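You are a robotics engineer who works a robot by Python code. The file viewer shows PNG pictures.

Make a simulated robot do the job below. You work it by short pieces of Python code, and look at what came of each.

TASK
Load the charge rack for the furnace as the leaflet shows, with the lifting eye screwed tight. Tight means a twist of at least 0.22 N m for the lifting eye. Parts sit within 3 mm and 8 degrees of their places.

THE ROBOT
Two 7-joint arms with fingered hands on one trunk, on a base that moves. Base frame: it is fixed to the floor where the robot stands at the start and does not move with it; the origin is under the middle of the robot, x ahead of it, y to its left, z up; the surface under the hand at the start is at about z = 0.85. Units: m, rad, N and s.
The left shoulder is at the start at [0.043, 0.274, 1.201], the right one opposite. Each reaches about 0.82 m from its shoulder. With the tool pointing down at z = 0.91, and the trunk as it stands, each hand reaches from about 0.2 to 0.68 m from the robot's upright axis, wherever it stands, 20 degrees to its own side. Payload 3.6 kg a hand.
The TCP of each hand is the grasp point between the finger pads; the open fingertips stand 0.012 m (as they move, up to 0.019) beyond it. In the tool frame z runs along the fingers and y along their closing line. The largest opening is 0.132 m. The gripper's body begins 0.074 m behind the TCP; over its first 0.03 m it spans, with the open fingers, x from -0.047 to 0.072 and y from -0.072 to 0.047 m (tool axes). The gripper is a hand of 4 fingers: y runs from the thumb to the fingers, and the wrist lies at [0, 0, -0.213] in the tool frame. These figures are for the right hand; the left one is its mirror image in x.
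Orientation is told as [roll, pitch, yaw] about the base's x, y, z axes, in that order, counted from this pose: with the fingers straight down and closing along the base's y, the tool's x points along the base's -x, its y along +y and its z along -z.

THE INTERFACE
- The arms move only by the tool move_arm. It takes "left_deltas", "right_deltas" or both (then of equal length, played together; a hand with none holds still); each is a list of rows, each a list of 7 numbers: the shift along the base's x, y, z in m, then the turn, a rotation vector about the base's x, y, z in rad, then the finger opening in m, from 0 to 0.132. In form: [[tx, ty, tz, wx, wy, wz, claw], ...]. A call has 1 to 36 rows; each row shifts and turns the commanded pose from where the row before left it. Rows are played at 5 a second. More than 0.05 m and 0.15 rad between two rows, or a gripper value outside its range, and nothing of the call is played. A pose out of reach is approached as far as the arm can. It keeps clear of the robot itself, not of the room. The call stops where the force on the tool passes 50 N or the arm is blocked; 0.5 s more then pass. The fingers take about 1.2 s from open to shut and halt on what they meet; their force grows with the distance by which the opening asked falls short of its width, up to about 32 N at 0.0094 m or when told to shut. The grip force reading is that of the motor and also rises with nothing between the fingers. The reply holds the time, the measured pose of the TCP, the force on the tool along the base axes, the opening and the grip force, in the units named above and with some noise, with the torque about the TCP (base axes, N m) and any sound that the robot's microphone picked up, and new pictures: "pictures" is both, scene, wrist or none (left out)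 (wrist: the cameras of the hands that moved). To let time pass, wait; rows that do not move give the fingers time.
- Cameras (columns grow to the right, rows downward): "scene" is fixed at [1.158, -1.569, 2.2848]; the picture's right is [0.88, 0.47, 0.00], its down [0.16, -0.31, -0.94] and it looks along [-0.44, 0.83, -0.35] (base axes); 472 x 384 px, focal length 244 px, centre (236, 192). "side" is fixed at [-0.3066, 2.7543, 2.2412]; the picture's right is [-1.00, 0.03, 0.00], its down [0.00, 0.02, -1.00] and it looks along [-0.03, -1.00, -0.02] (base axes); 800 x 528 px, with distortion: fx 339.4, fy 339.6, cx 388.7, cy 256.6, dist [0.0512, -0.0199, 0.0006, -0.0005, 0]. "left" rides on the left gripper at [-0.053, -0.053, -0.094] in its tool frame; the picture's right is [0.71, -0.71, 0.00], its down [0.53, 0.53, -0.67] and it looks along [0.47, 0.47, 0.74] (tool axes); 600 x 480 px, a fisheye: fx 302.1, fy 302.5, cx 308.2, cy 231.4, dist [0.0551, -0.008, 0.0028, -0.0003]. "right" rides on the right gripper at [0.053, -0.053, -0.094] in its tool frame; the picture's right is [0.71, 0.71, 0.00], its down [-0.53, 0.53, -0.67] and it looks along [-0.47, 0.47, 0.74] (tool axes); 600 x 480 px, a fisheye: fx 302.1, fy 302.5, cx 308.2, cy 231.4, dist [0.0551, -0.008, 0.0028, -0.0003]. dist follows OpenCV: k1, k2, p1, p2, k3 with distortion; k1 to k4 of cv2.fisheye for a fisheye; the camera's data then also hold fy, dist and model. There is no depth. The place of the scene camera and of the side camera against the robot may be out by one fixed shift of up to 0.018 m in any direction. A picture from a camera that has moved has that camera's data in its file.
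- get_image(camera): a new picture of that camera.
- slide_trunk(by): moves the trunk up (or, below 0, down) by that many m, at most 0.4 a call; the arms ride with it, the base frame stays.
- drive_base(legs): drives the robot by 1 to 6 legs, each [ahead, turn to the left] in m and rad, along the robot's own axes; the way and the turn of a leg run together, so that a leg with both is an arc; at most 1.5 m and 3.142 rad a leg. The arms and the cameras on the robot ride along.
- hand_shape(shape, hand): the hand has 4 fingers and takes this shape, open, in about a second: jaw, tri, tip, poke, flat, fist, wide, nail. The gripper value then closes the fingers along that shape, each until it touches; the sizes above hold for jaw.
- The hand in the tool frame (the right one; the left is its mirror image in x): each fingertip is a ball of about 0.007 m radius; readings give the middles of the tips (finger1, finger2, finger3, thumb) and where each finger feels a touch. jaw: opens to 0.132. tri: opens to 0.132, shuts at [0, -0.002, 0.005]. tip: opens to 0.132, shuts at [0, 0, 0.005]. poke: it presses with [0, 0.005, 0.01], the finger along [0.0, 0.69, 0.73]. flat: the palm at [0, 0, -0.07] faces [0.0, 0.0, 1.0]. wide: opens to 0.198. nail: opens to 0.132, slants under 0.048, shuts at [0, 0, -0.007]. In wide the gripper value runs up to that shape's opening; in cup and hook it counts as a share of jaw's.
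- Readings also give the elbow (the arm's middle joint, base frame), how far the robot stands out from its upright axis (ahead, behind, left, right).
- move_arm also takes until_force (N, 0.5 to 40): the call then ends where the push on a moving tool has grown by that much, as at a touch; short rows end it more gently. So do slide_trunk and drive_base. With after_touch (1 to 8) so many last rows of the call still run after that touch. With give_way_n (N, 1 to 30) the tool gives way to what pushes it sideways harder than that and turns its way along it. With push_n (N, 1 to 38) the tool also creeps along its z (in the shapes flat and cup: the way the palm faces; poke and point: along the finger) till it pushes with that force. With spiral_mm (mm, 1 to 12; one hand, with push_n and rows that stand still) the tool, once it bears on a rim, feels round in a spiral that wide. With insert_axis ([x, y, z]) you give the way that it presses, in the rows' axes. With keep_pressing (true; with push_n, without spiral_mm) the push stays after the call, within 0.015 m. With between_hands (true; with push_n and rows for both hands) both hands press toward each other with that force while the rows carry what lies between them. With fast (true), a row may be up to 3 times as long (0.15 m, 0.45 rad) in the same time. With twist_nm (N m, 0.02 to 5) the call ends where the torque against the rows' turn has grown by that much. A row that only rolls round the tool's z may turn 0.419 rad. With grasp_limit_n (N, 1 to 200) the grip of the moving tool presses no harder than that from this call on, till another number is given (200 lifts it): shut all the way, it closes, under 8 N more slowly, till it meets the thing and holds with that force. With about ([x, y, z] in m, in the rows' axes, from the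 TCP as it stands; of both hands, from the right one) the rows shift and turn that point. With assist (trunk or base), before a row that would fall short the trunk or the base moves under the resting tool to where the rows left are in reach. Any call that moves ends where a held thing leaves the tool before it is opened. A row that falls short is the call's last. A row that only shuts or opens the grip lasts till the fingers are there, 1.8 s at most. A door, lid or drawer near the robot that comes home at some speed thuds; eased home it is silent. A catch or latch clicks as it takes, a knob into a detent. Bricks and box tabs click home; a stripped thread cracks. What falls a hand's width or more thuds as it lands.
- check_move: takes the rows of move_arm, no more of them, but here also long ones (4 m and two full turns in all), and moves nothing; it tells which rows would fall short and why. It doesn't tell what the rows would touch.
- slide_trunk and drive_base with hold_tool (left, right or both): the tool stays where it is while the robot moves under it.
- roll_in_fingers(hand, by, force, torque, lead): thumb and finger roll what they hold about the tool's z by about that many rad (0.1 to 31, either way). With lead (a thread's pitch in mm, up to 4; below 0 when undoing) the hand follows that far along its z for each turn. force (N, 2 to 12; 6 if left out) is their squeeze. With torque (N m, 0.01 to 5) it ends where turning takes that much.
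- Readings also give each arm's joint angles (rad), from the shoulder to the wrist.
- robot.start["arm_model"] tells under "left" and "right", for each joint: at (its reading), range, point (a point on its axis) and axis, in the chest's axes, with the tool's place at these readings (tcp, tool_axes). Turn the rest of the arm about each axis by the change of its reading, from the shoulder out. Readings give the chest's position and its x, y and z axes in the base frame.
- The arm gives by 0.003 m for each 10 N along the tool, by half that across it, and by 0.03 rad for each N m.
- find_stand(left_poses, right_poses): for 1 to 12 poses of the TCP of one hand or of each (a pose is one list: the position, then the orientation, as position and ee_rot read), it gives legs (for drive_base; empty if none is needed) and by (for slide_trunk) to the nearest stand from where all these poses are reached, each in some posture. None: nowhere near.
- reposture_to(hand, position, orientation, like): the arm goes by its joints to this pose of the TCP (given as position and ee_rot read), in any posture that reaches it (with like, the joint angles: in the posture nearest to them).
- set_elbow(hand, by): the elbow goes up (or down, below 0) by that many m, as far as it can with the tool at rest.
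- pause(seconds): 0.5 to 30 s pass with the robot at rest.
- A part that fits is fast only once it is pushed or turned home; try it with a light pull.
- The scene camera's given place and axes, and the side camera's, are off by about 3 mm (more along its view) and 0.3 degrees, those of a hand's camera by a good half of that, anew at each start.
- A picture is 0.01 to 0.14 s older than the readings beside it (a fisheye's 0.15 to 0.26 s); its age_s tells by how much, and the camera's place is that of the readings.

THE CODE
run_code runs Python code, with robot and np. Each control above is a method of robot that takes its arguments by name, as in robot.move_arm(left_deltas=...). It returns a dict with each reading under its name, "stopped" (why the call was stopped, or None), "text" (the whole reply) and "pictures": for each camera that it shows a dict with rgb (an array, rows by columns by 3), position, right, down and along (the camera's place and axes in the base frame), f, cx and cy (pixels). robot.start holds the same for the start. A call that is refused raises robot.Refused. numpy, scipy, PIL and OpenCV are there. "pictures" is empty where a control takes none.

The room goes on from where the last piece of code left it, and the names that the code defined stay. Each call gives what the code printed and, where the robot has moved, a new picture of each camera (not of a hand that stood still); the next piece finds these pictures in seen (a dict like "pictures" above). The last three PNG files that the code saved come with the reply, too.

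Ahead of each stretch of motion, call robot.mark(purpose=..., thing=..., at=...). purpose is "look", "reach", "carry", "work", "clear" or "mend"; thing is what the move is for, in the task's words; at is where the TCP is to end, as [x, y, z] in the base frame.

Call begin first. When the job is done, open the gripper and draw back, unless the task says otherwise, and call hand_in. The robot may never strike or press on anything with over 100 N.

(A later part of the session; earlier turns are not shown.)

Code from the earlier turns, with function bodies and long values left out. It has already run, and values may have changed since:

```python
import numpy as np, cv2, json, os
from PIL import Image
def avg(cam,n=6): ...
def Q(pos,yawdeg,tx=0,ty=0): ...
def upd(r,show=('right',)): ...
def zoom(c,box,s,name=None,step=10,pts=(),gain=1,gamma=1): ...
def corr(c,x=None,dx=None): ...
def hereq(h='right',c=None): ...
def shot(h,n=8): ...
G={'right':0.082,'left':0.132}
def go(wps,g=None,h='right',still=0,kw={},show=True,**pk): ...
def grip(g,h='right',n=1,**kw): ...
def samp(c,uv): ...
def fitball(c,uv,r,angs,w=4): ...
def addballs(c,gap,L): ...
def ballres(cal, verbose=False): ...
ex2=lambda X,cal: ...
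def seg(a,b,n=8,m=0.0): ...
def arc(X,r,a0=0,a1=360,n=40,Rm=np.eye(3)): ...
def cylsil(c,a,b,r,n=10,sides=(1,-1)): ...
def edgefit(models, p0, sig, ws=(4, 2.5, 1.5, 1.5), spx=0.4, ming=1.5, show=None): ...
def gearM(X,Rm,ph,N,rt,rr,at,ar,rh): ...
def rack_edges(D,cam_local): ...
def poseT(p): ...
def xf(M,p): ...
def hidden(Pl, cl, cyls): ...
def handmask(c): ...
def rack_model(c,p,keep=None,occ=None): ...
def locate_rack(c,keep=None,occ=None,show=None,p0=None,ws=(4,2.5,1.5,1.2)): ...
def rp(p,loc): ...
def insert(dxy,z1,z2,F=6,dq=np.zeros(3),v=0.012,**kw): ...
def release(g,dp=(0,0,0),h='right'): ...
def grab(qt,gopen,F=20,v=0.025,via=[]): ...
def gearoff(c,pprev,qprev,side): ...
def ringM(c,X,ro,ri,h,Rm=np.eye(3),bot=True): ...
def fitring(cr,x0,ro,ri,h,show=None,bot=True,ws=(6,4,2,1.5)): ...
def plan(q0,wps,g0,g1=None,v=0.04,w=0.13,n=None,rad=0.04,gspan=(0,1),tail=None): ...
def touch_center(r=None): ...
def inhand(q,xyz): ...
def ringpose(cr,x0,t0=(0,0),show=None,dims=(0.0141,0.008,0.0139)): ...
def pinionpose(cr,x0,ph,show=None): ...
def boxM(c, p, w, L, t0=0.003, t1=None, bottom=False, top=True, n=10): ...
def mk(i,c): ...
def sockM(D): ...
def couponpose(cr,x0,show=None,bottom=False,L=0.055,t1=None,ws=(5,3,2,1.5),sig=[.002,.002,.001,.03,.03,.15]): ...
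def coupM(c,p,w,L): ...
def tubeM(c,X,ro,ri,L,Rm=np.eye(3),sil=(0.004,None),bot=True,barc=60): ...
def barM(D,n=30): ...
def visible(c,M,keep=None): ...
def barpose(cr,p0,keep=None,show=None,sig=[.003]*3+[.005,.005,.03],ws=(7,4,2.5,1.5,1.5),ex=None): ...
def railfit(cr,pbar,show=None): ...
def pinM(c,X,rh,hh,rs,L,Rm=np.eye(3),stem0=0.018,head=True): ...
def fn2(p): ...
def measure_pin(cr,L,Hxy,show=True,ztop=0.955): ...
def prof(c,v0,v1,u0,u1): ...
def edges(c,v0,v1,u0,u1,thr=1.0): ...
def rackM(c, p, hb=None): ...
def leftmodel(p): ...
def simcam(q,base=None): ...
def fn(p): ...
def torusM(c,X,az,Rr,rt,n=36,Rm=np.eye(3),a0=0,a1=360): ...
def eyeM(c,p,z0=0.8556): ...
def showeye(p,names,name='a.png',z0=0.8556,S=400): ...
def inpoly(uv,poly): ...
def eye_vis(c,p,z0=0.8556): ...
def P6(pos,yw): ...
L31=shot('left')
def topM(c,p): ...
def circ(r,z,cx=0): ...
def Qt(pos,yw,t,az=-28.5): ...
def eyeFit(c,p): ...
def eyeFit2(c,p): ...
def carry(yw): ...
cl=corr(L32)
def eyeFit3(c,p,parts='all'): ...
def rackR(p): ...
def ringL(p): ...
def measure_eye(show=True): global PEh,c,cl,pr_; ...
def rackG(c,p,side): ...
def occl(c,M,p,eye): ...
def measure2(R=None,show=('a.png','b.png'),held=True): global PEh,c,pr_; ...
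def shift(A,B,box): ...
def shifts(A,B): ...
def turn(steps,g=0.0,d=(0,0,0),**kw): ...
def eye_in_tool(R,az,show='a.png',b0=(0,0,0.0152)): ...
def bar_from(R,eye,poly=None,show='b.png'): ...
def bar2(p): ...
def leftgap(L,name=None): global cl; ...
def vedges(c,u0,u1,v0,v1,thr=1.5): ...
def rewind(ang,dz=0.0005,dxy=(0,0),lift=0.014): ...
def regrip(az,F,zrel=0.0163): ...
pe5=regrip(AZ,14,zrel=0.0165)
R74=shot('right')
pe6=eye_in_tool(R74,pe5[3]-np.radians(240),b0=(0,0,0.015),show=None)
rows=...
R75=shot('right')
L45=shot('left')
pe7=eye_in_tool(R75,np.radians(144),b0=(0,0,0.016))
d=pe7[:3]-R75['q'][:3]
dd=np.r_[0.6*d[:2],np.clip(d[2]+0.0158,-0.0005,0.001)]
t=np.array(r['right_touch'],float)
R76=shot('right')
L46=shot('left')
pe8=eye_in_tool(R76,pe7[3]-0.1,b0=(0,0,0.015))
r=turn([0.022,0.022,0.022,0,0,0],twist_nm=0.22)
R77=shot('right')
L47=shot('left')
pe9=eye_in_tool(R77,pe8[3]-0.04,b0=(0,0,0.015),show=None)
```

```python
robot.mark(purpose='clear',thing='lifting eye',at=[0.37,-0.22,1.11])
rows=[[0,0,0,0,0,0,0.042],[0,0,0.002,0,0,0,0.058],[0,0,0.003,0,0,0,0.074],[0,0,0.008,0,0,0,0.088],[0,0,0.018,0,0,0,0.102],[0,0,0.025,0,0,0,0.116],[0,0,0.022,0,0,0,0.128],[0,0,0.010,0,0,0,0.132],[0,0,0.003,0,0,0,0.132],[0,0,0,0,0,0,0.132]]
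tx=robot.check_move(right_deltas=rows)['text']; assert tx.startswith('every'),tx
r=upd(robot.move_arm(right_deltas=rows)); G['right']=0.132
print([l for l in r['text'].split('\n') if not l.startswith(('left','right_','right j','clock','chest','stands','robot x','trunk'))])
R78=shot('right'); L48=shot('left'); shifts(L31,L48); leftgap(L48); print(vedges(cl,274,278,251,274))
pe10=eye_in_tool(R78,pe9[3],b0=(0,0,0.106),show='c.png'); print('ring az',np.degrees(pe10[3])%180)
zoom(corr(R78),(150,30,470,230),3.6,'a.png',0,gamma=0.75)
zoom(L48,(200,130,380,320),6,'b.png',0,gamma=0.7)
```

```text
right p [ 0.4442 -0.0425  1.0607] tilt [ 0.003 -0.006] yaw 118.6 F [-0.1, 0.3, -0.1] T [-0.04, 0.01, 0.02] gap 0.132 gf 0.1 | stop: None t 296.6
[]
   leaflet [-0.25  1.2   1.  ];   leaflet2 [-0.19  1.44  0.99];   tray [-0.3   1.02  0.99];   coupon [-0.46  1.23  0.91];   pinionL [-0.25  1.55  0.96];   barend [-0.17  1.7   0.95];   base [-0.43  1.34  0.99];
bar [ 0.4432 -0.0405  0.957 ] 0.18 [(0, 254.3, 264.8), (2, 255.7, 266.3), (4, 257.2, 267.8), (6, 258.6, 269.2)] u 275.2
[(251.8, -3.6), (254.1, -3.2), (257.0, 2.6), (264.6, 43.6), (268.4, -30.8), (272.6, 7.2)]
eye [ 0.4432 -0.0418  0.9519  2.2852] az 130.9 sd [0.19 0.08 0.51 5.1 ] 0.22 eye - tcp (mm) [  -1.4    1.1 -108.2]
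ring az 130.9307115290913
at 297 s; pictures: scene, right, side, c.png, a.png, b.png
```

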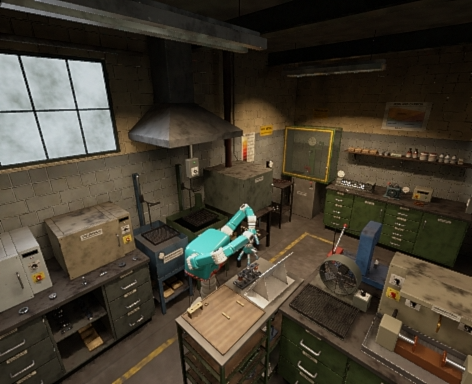

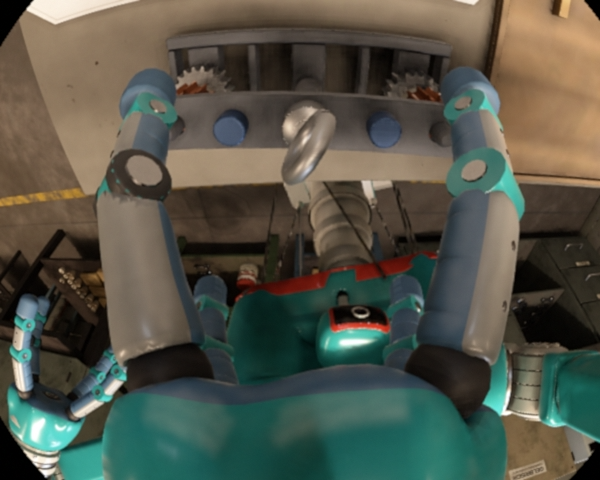

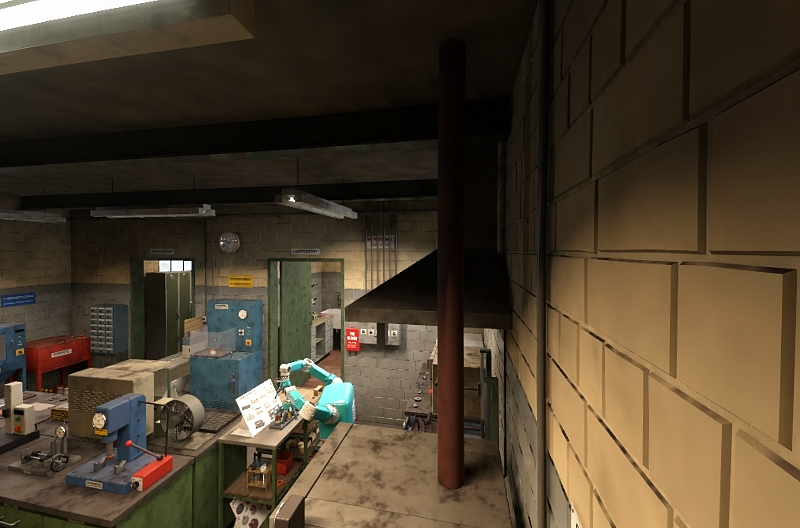

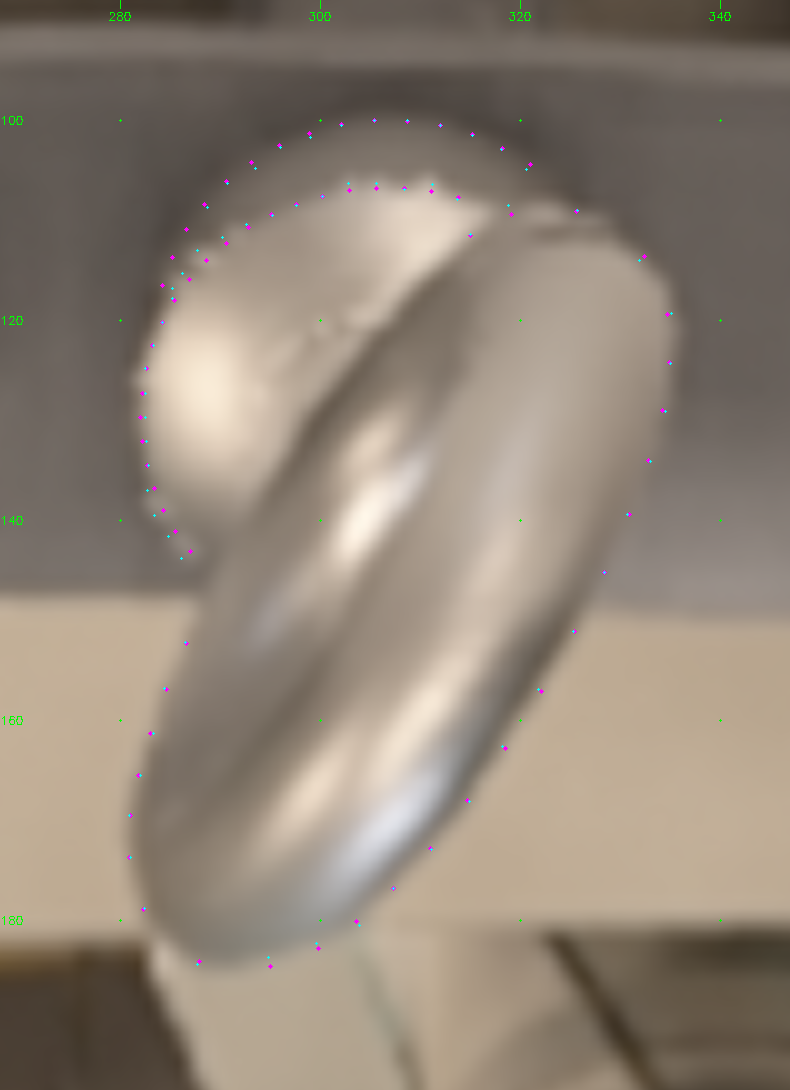

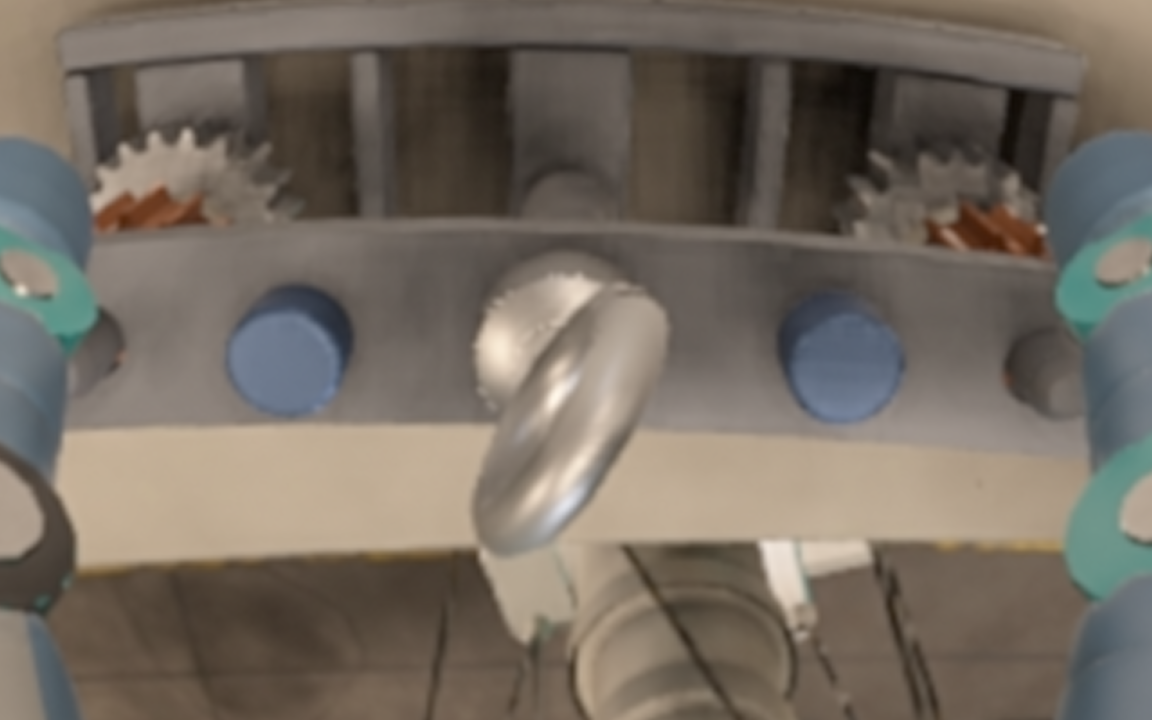

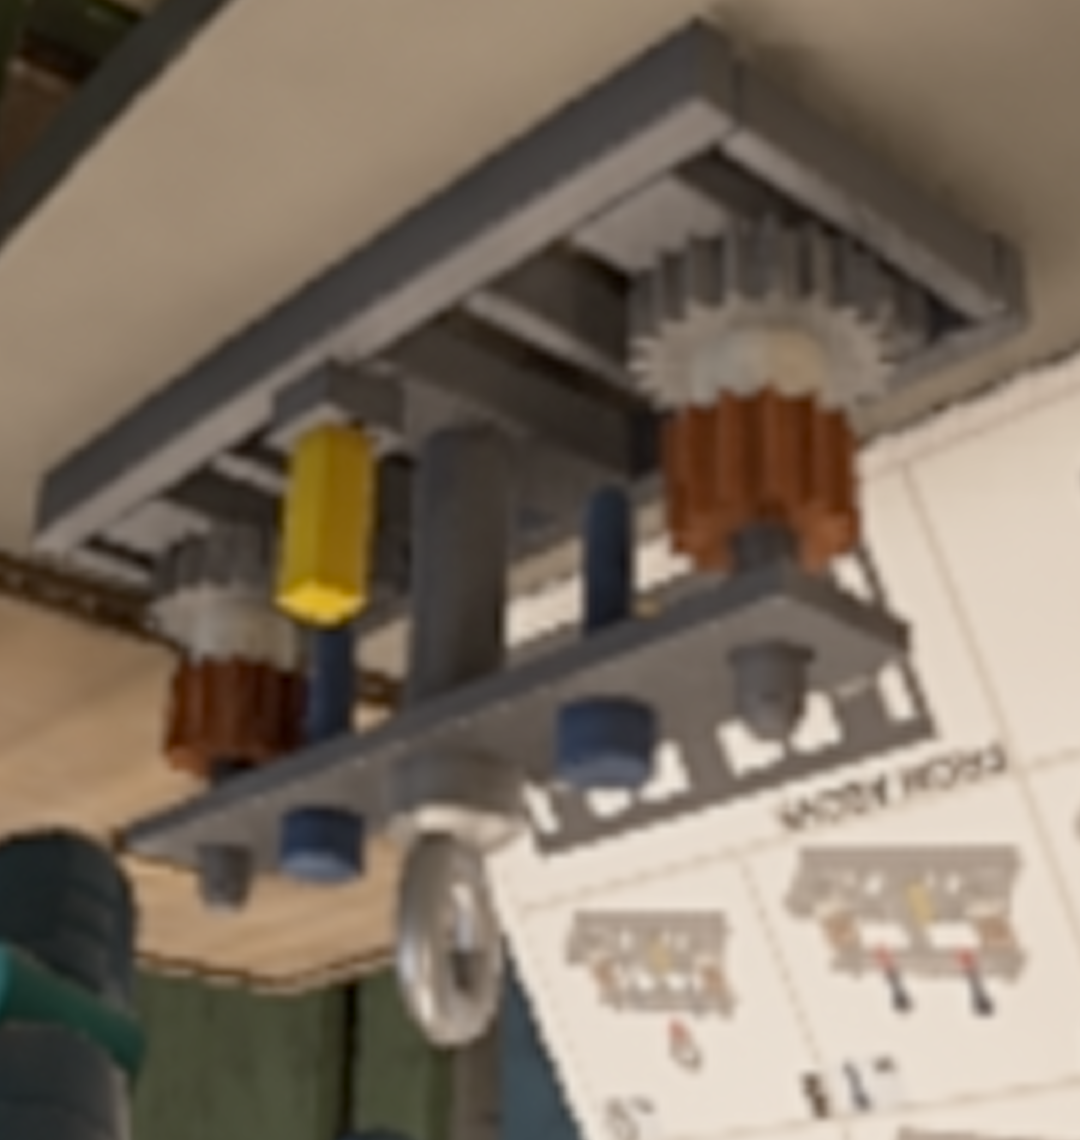

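```python
q=hereq(); yw=np.degrees(q[5])
wps=[Q([0.43,-0.075,1.078],yw),Q([0.375,-0.26,1.08],yw-20)]
rows=plan(q,wps,0.132,v=0.04); tx=robot.check_move(right_deltas=rows)['text']; print(tx[:150]); assert tx.startswith('every')
r=go(wps,v=0.04,still=1)
L49=shot('left'); shifts(L31,L49); leftgap(L49); print(vedges(cl,274,278,251,274))
im=zoom(L49,(190,120,400,320),5,None,0,gamma=0.7); Image.fromarray(im[::-1,::-1]).save('a.png')
s=avg('scene',6); zoom(s,(165,215,305,345),7,'b.png',0,gamma=0.75)
```

```text
every row is in reach
right fingertips at the last pose, as now bent (base frame): [[0.385, -0.33, 1.075], [0.302, -0.269, 1.075], [0.363, -0.186, 1.0
right p [ 0.3728 -0.2596  1.0797] tilt [0.006 0.005] yaw 98.8 F [0.3, 0.0, -0.3] T [0.0, 0.0, -0.01] gap 0.132 gf 0.1 | stop: None t 299.0
   n 11 cam-tcp [ 0.3749 -0.2597  1.0791] err mm [-0.1  0.3 -0.9] tilt [0.0052 0.0014]
   leaflet [-0.19  1.13  1.  ];   leaflet2 [-0.14  1.33  1.  ];   tray [-0.33  0.96  0.98];   coupon [-0.42  1.23  0.98];   pinionL [-0.2   1.47  0.98];   barend [0.03 1.71 0.99];   base [-0.42  1.32  1.  ];
bar [ 0.4431 -0.0403  0.957 ] 0.20 [(0, 254.2, 264.7), (2, 255.6, 266.2), (4, 257.1, 267.7), (6, 258.5, 269.2)] u 275.3
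[(254.6, -10.8), (257.2, 3.5), (261.3, -1.6), (264.5, 49.7), (268.4, -35.0), (272.9, 7.1)]
at 299 s; pictures: scene, right, side, a.png, b.png
```

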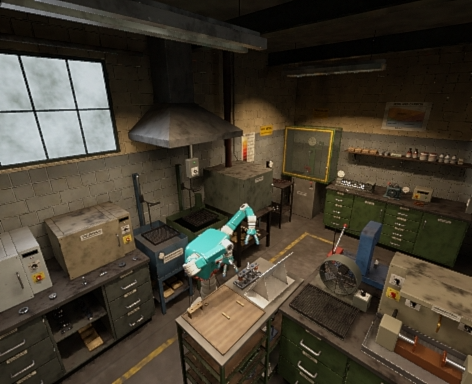

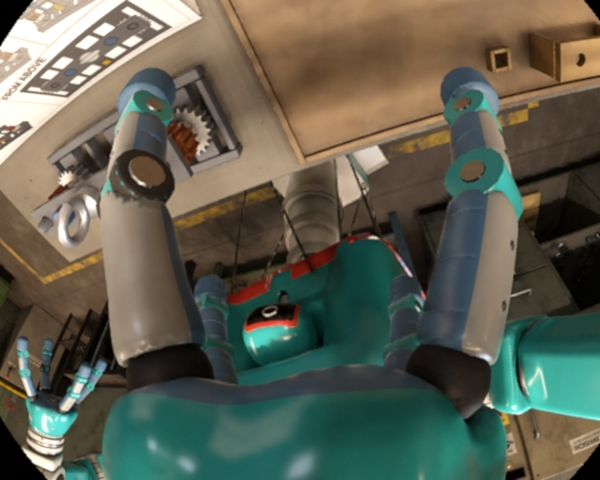

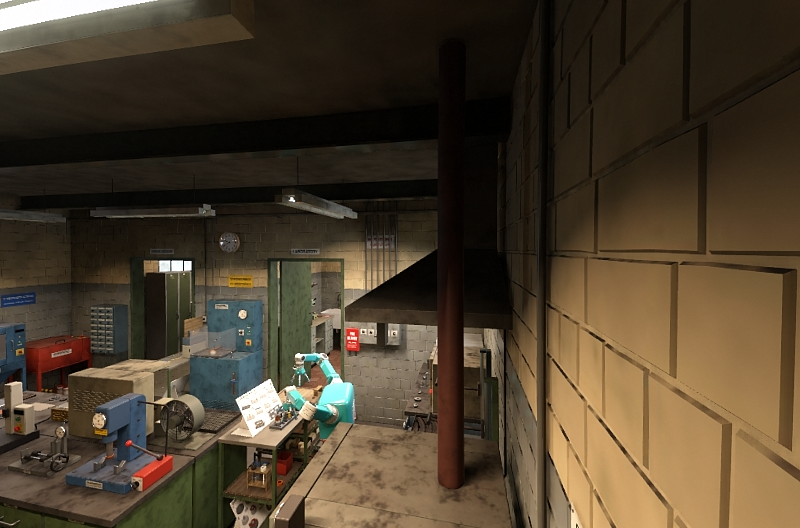

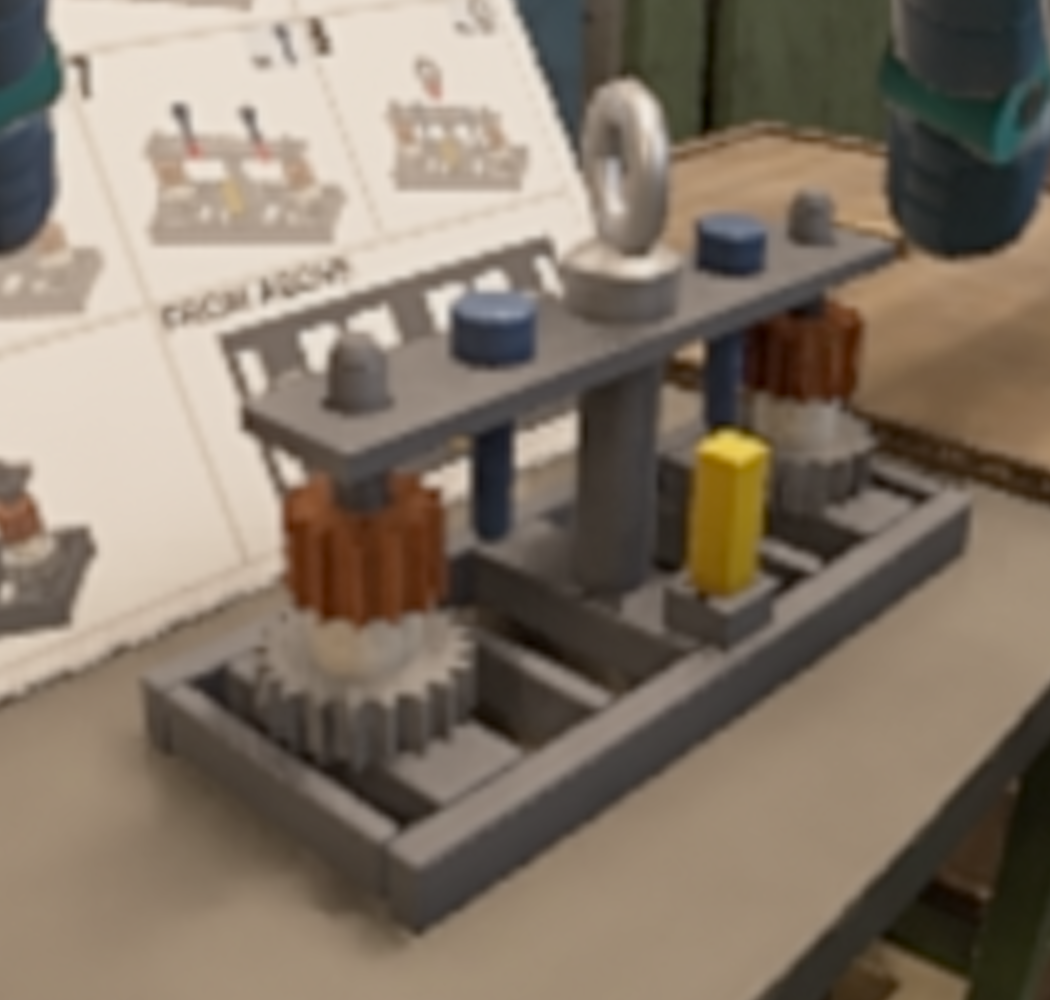

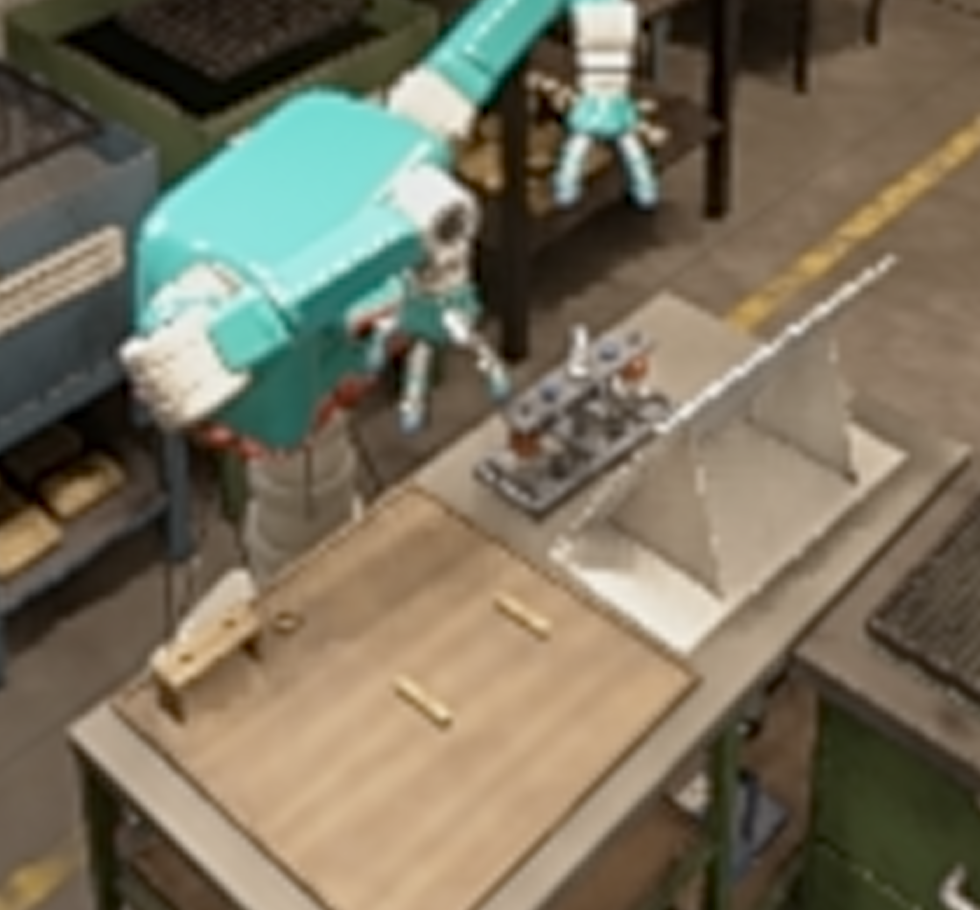

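Request:
hand_in()

```text
Handed in.
```

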